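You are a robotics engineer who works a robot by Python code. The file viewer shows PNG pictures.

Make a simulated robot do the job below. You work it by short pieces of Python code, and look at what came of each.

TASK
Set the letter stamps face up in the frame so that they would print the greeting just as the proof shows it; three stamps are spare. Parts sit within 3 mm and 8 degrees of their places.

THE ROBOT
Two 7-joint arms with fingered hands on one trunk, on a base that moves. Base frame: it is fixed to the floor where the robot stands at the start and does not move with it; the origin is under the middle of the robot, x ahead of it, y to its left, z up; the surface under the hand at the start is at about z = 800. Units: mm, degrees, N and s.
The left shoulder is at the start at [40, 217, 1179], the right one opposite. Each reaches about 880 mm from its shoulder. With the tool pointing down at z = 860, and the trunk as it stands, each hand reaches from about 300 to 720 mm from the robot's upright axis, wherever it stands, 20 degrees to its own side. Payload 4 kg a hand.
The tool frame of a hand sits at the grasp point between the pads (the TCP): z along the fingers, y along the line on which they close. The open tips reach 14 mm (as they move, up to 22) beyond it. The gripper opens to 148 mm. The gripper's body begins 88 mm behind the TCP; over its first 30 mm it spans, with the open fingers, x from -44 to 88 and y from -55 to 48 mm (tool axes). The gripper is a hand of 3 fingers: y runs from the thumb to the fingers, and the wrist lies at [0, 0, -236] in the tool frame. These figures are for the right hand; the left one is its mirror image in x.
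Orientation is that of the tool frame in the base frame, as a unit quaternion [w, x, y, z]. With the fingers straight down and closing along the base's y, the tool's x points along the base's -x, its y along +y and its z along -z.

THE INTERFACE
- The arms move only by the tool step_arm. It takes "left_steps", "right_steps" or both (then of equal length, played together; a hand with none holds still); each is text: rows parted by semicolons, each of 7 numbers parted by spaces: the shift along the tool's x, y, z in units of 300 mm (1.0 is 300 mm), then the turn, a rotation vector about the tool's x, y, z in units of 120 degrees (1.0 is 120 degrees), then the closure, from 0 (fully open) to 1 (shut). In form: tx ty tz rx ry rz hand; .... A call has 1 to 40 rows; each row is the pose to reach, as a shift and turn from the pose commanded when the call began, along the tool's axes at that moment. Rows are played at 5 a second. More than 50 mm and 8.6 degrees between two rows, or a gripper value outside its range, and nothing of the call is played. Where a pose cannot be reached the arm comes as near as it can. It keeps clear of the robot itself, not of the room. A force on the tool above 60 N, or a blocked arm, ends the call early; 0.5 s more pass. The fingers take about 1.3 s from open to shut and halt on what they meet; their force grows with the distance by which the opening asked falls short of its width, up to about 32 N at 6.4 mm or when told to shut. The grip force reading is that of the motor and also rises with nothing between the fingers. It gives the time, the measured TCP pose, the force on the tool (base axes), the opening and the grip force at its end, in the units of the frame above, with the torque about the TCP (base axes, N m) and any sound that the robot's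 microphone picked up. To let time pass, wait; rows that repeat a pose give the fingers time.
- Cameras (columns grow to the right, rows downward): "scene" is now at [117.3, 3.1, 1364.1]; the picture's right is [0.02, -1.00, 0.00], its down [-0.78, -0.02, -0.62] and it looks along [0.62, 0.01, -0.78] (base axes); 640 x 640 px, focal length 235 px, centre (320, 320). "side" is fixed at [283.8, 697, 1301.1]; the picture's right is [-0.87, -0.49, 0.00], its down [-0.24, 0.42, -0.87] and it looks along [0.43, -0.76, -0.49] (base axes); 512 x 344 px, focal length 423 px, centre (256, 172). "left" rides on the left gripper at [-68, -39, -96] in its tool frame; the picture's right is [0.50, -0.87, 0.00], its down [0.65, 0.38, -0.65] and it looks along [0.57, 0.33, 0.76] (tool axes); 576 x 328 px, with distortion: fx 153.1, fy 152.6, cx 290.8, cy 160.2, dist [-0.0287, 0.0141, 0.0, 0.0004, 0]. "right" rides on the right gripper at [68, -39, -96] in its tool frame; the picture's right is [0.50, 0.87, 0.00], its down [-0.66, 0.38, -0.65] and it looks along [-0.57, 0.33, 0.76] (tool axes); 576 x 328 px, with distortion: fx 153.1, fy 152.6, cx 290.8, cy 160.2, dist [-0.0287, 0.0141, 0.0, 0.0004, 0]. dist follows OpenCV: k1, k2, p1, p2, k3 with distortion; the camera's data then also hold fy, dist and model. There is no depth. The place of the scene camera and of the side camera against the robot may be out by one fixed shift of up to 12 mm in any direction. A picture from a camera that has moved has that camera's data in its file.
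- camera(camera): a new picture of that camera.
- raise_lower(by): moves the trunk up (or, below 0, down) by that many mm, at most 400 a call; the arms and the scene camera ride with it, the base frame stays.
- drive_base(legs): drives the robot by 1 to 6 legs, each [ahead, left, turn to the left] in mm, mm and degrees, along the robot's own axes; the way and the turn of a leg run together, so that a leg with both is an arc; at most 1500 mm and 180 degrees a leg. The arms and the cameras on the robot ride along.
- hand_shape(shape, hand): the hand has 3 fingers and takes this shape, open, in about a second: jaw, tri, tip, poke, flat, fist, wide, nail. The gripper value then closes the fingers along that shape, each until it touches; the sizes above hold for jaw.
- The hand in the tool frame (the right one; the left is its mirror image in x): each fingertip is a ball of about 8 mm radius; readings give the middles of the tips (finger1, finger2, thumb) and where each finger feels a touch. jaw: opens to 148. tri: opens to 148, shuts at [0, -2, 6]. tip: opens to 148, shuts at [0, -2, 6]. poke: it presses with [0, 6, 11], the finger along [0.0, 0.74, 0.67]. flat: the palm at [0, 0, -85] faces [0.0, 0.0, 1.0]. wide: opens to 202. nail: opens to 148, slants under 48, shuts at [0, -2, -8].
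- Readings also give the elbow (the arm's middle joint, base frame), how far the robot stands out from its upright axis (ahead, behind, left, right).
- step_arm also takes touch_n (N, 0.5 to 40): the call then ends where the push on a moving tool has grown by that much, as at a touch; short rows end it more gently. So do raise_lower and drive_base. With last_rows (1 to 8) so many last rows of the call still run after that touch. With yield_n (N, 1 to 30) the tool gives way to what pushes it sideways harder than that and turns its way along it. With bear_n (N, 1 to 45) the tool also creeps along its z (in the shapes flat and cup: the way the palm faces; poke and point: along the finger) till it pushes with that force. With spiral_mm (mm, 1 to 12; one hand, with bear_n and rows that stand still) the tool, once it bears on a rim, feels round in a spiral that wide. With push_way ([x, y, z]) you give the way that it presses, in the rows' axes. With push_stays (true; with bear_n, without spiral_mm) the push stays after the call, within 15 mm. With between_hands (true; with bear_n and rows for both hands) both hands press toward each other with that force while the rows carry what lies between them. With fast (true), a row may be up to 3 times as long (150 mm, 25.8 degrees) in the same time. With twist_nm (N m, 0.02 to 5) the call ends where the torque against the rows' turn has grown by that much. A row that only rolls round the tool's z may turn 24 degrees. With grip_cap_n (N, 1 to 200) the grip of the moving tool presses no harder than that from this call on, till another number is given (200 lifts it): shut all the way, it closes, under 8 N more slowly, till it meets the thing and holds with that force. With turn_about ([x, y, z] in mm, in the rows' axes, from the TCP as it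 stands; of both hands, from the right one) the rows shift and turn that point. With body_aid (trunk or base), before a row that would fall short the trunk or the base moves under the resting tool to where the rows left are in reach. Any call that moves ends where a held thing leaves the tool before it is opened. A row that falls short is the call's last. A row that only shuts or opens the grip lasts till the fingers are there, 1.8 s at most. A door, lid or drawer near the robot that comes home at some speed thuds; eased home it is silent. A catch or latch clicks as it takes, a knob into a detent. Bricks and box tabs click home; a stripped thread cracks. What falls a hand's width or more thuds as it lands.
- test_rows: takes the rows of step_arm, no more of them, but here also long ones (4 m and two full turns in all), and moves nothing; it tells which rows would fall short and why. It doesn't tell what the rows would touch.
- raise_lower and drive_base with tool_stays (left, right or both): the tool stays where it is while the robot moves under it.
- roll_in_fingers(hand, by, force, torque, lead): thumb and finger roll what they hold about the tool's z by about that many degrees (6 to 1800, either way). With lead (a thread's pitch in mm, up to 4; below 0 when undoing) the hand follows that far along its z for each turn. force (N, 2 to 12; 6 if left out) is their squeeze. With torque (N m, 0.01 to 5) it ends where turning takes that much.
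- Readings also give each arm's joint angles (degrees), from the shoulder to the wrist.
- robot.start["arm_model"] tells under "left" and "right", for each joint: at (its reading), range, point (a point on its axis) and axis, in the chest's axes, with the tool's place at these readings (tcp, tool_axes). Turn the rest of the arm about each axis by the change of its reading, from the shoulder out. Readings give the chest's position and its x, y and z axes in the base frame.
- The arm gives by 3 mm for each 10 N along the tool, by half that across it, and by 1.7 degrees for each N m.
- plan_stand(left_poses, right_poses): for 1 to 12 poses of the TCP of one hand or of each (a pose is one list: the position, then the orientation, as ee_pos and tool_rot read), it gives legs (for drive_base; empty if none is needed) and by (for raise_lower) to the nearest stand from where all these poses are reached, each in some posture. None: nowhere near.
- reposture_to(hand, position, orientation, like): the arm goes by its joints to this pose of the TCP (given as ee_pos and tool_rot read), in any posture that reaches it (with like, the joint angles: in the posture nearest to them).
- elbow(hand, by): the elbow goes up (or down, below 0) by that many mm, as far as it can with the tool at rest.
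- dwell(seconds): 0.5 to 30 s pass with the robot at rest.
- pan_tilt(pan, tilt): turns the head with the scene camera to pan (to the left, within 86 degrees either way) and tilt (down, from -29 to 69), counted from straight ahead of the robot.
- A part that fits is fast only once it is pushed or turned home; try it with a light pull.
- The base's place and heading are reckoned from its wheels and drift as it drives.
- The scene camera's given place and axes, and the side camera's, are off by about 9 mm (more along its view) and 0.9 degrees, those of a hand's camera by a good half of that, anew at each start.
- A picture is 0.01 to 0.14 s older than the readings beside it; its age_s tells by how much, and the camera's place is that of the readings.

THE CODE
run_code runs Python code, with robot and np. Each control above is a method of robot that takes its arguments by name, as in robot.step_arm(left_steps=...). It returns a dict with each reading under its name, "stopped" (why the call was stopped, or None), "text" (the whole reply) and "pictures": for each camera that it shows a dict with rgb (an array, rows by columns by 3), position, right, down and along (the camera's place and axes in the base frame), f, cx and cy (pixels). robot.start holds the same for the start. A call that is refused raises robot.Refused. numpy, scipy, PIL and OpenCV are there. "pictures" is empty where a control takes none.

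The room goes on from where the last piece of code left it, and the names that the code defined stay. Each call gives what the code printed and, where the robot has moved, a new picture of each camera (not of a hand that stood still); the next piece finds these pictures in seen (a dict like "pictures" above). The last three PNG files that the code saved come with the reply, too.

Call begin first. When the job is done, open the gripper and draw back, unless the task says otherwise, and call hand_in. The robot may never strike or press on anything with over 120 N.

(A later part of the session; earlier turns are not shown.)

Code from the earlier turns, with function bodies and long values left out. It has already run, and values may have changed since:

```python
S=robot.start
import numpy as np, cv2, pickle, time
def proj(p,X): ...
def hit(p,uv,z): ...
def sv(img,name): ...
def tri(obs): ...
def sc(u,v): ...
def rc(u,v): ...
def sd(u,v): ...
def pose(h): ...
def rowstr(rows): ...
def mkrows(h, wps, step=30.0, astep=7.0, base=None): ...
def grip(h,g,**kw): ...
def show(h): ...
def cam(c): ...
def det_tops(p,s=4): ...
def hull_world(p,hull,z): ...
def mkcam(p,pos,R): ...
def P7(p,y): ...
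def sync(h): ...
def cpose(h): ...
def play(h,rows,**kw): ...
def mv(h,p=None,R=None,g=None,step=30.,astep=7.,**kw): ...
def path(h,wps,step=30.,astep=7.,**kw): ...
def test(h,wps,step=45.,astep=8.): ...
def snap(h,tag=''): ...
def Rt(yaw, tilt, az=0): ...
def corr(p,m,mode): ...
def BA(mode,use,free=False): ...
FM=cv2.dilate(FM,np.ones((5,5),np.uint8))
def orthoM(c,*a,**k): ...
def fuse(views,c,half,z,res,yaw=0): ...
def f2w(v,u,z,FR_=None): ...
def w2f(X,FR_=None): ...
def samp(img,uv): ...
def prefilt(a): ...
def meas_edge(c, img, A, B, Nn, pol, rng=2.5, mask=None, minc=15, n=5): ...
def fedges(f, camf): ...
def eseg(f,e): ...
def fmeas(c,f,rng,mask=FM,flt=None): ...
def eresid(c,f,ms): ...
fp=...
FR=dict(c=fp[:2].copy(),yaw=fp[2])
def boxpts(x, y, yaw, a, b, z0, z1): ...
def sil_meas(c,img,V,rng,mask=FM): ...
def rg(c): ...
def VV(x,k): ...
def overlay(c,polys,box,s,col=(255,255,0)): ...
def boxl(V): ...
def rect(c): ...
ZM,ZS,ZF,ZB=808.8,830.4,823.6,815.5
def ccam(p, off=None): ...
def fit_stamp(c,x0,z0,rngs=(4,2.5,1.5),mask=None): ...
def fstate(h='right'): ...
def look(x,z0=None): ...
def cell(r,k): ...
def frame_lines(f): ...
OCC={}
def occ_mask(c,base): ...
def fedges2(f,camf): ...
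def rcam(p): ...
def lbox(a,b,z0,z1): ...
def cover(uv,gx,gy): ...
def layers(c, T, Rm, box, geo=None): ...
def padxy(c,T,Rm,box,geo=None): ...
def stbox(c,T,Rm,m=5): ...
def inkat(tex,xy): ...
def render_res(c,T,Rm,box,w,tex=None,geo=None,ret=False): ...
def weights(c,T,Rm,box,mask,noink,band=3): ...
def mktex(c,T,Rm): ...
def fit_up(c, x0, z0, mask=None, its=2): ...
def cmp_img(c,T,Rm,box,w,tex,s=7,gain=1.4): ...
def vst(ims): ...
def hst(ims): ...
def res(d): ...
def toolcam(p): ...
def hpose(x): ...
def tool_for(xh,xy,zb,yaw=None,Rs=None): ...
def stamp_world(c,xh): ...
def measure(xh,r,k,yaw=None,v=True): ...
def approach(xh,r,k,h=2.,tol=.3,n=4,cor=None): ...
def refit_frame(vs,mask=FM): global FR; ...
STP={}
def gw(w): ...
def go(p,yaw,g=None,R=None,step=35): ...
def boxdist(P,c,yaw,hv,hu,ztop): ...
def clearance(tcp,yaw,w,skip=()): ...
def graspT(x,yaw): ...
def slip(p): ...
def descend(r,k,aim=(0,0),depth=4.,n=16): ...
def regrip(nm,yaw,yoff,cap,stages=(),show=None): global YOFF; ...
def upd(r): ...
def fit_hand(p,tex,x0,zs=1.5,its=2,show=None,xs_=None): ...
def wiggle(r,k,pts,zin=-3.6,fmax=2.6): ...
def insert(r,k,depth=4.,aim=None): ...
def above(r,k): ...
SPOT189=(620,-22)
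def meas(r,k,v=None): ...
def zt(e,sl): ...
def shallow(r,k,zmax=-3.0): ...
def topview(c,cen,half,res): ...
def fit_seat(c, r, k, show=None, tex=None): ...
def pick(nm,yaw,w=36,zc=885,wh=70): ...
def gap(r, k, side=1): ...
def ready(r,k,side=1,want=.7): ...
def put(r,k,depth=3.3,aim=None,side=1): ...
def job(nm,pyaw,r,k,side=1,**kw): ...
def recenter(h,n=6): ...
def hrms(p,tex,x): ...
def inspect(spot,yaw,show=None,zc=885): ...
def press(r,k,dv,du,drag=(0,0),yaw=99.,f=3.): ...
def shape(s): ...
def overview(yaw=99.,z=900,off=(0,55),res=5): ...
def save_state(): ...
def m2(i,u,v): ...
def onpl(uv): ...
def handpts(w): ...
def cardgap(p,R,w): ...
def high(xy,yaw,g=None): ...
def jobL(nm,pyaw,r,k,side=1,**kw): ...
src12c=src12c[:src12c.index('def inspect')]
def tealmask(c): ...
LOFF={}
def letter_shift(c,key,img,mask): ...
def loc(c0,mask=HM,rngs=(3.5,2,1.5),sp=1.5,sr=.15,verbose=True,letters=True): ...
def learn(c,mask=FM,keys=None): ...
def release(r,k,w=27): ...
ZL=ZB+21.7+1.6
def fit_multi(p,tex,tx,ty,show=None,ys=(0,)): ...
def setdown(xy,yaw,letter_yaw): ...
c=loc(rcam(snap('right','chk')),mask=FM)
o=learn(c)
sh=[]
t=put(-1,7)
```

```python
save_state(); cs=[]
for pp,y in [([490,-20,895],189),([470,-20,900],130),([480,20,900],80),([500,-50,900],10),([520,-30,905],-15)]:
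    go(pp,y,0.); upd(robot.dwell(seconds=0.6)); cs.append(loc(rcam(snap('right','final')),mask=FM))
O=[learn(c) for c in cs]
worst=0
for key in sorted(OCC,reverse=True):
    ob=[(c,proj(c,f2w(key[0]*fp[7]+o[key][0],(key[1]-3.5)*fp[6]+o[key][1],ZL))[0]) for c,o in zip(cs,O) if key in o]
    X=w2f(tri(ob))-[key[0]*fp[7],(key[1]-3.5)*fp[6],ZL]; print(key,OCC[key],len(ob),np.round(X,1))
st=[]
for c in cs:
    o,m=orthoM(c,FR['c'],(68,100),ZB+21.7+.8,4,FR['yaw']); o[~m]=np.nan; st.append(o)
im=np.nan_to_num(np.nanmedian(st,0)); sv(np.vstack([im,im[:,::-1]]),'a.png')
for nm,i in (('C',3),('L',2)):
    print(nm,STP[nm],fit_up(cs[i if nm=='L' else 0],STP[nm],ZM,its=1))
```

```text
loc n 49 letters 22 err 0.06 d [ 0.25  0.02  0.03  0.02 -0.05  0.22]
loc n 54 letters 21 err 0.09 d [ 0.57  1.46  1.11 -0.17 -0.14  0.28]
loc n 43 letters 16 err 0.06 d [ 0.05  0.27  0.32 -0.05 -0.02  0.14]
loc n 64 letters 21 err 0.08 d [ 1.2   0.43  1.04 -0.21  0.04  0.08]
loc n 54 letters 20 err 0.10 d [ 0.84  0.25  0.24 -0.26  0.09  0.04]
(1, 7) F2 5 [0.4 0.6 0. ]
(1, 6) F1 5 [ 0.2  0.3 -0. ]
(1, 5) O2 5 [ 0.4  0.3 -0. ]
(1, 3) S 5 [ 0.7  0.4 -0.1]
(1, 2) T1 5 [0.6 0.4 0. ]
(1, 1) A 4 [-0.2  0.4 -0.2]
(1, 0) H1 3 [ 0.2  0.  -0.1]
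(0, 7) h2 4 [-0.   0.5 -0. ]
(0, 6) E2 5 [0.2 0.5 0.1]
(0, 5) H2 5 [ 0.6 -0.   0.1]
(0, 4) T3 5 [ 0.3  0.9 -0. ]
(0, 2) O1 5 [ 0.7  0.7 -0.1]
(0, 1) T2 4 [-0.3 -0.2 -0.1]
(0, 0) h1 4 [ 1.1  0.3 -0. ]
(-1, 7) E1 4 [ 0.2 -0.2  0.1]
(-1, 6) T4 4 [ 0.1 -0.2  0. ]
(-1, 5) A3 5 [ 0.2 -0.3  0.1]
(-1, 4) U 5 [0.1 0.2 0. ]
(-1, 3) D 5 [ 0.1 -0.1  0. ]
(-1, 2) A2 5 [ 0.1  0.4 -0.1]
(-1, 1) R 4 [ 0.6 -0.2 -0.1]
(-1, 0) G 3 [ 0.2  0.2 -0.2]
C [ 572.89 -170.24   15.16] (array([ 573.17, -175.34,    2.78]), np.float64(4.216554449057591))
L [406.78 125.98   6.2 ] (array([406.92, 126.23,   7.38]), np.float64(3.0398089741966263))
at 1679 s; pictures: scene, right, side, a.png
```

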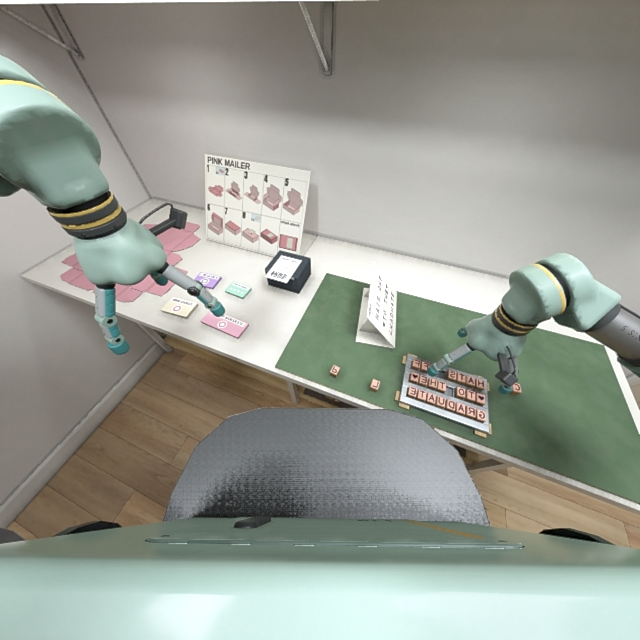

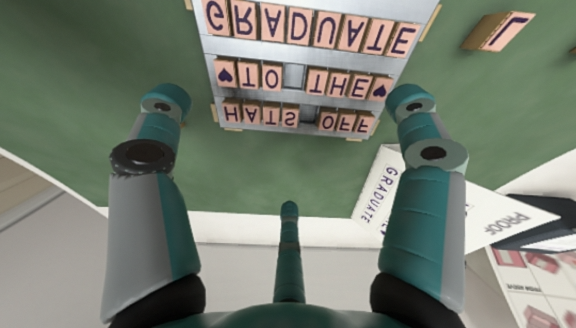

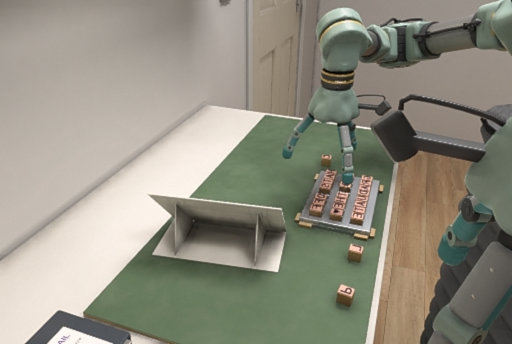

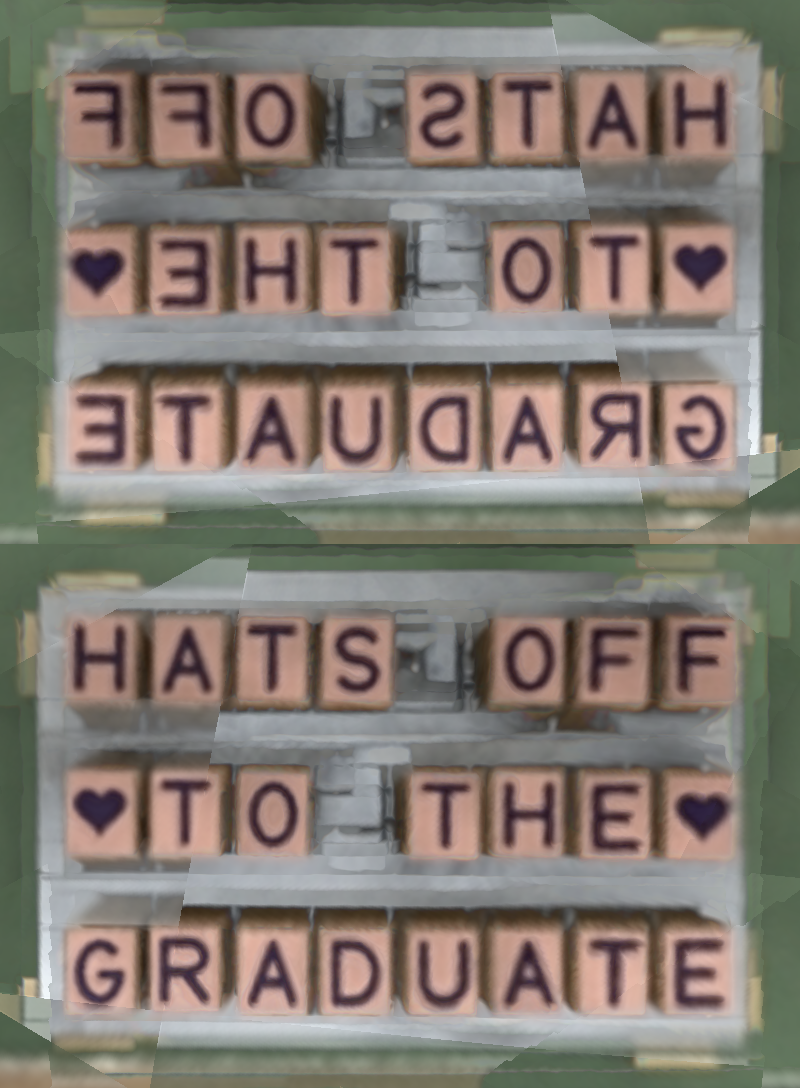

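```python
go([560,-160,890],60,0.); upd(robot.dwell(seconds=0.6)); c=rcam(snap('right','final')); xC,er=fit_up(c,STP['C'],ZM,its=2); print('C before',STP['C'],'now',xC,er)
mv('right',[560,-160,1020]); go([520,-270,1040],60,0.); upd(robot.dwell(seconds=2)); show('right'); show('left')
s0=S['pictures']['side']['rgb']; s1_=cam('side')['rgb']
sv(np.hstack([cv2.resize(x[100:344,80:420],None,fx=2,fy=2,interpolation=cv2.INTER_CUBIC) for x in (s0,s1_)]),'a.png')
```

```text
C before [ 572.89 -170.24   15.16] now [ 571.76 -170.99   14.61] 2.6491604490461955
right t 1687.0 p [ 520.6 -267.3 1037.2] yaw 60.0 z [ 0.  0. -1.] F [0.1, -0.3, 0.1] w 146.8 gf 0.0 J [56.5, 109.6, -53.2, 121.2, -112.5, 106.9, 40.6]
left t 1687.0 p [ 233.2  474.2 1082.7] yaw 29.7 z [-0. -0. -1.] F [-0.5, -0.7, 0.5] w 146.6 gf 0.0 J [107.7, 58.2, -87.7, 127.6, -113.4, 121.0, -60.5]
at 1687 s; pictures: scene, right, side, a.png
```

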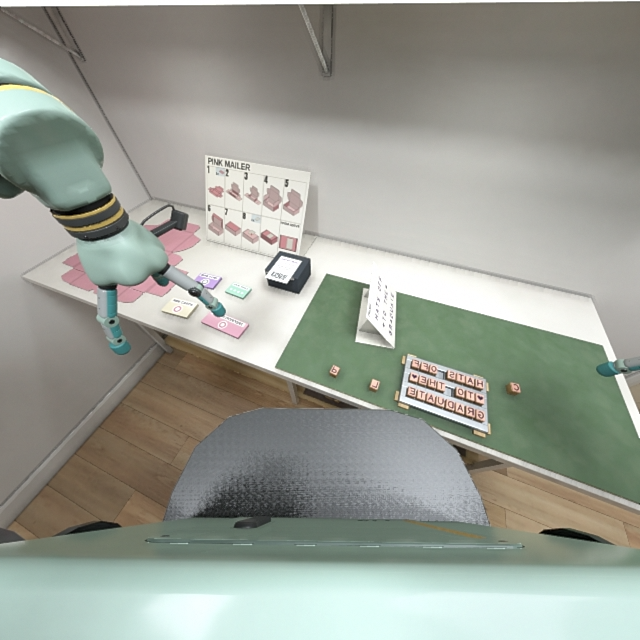

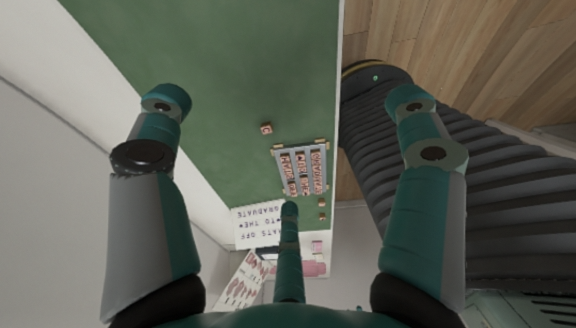

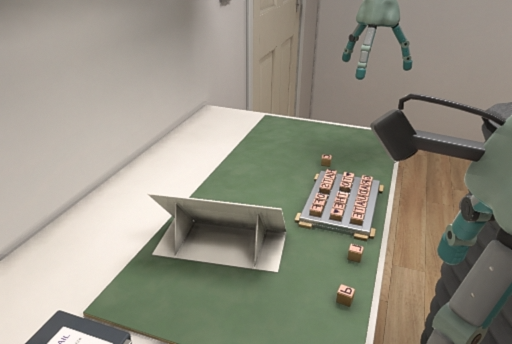

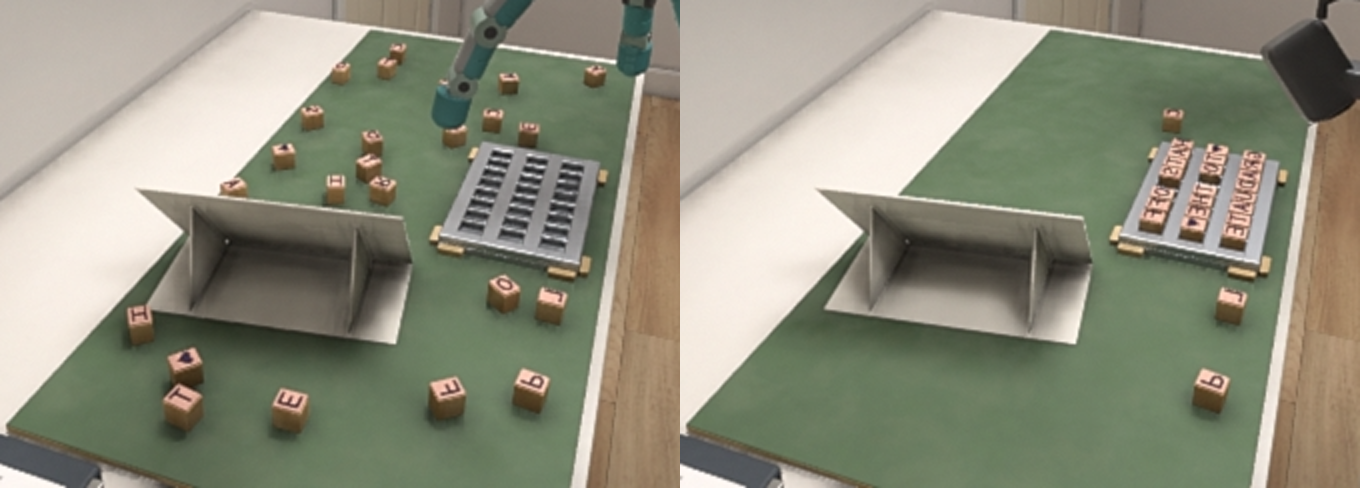

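Request:
hand_in()

```text
Handed in.
```

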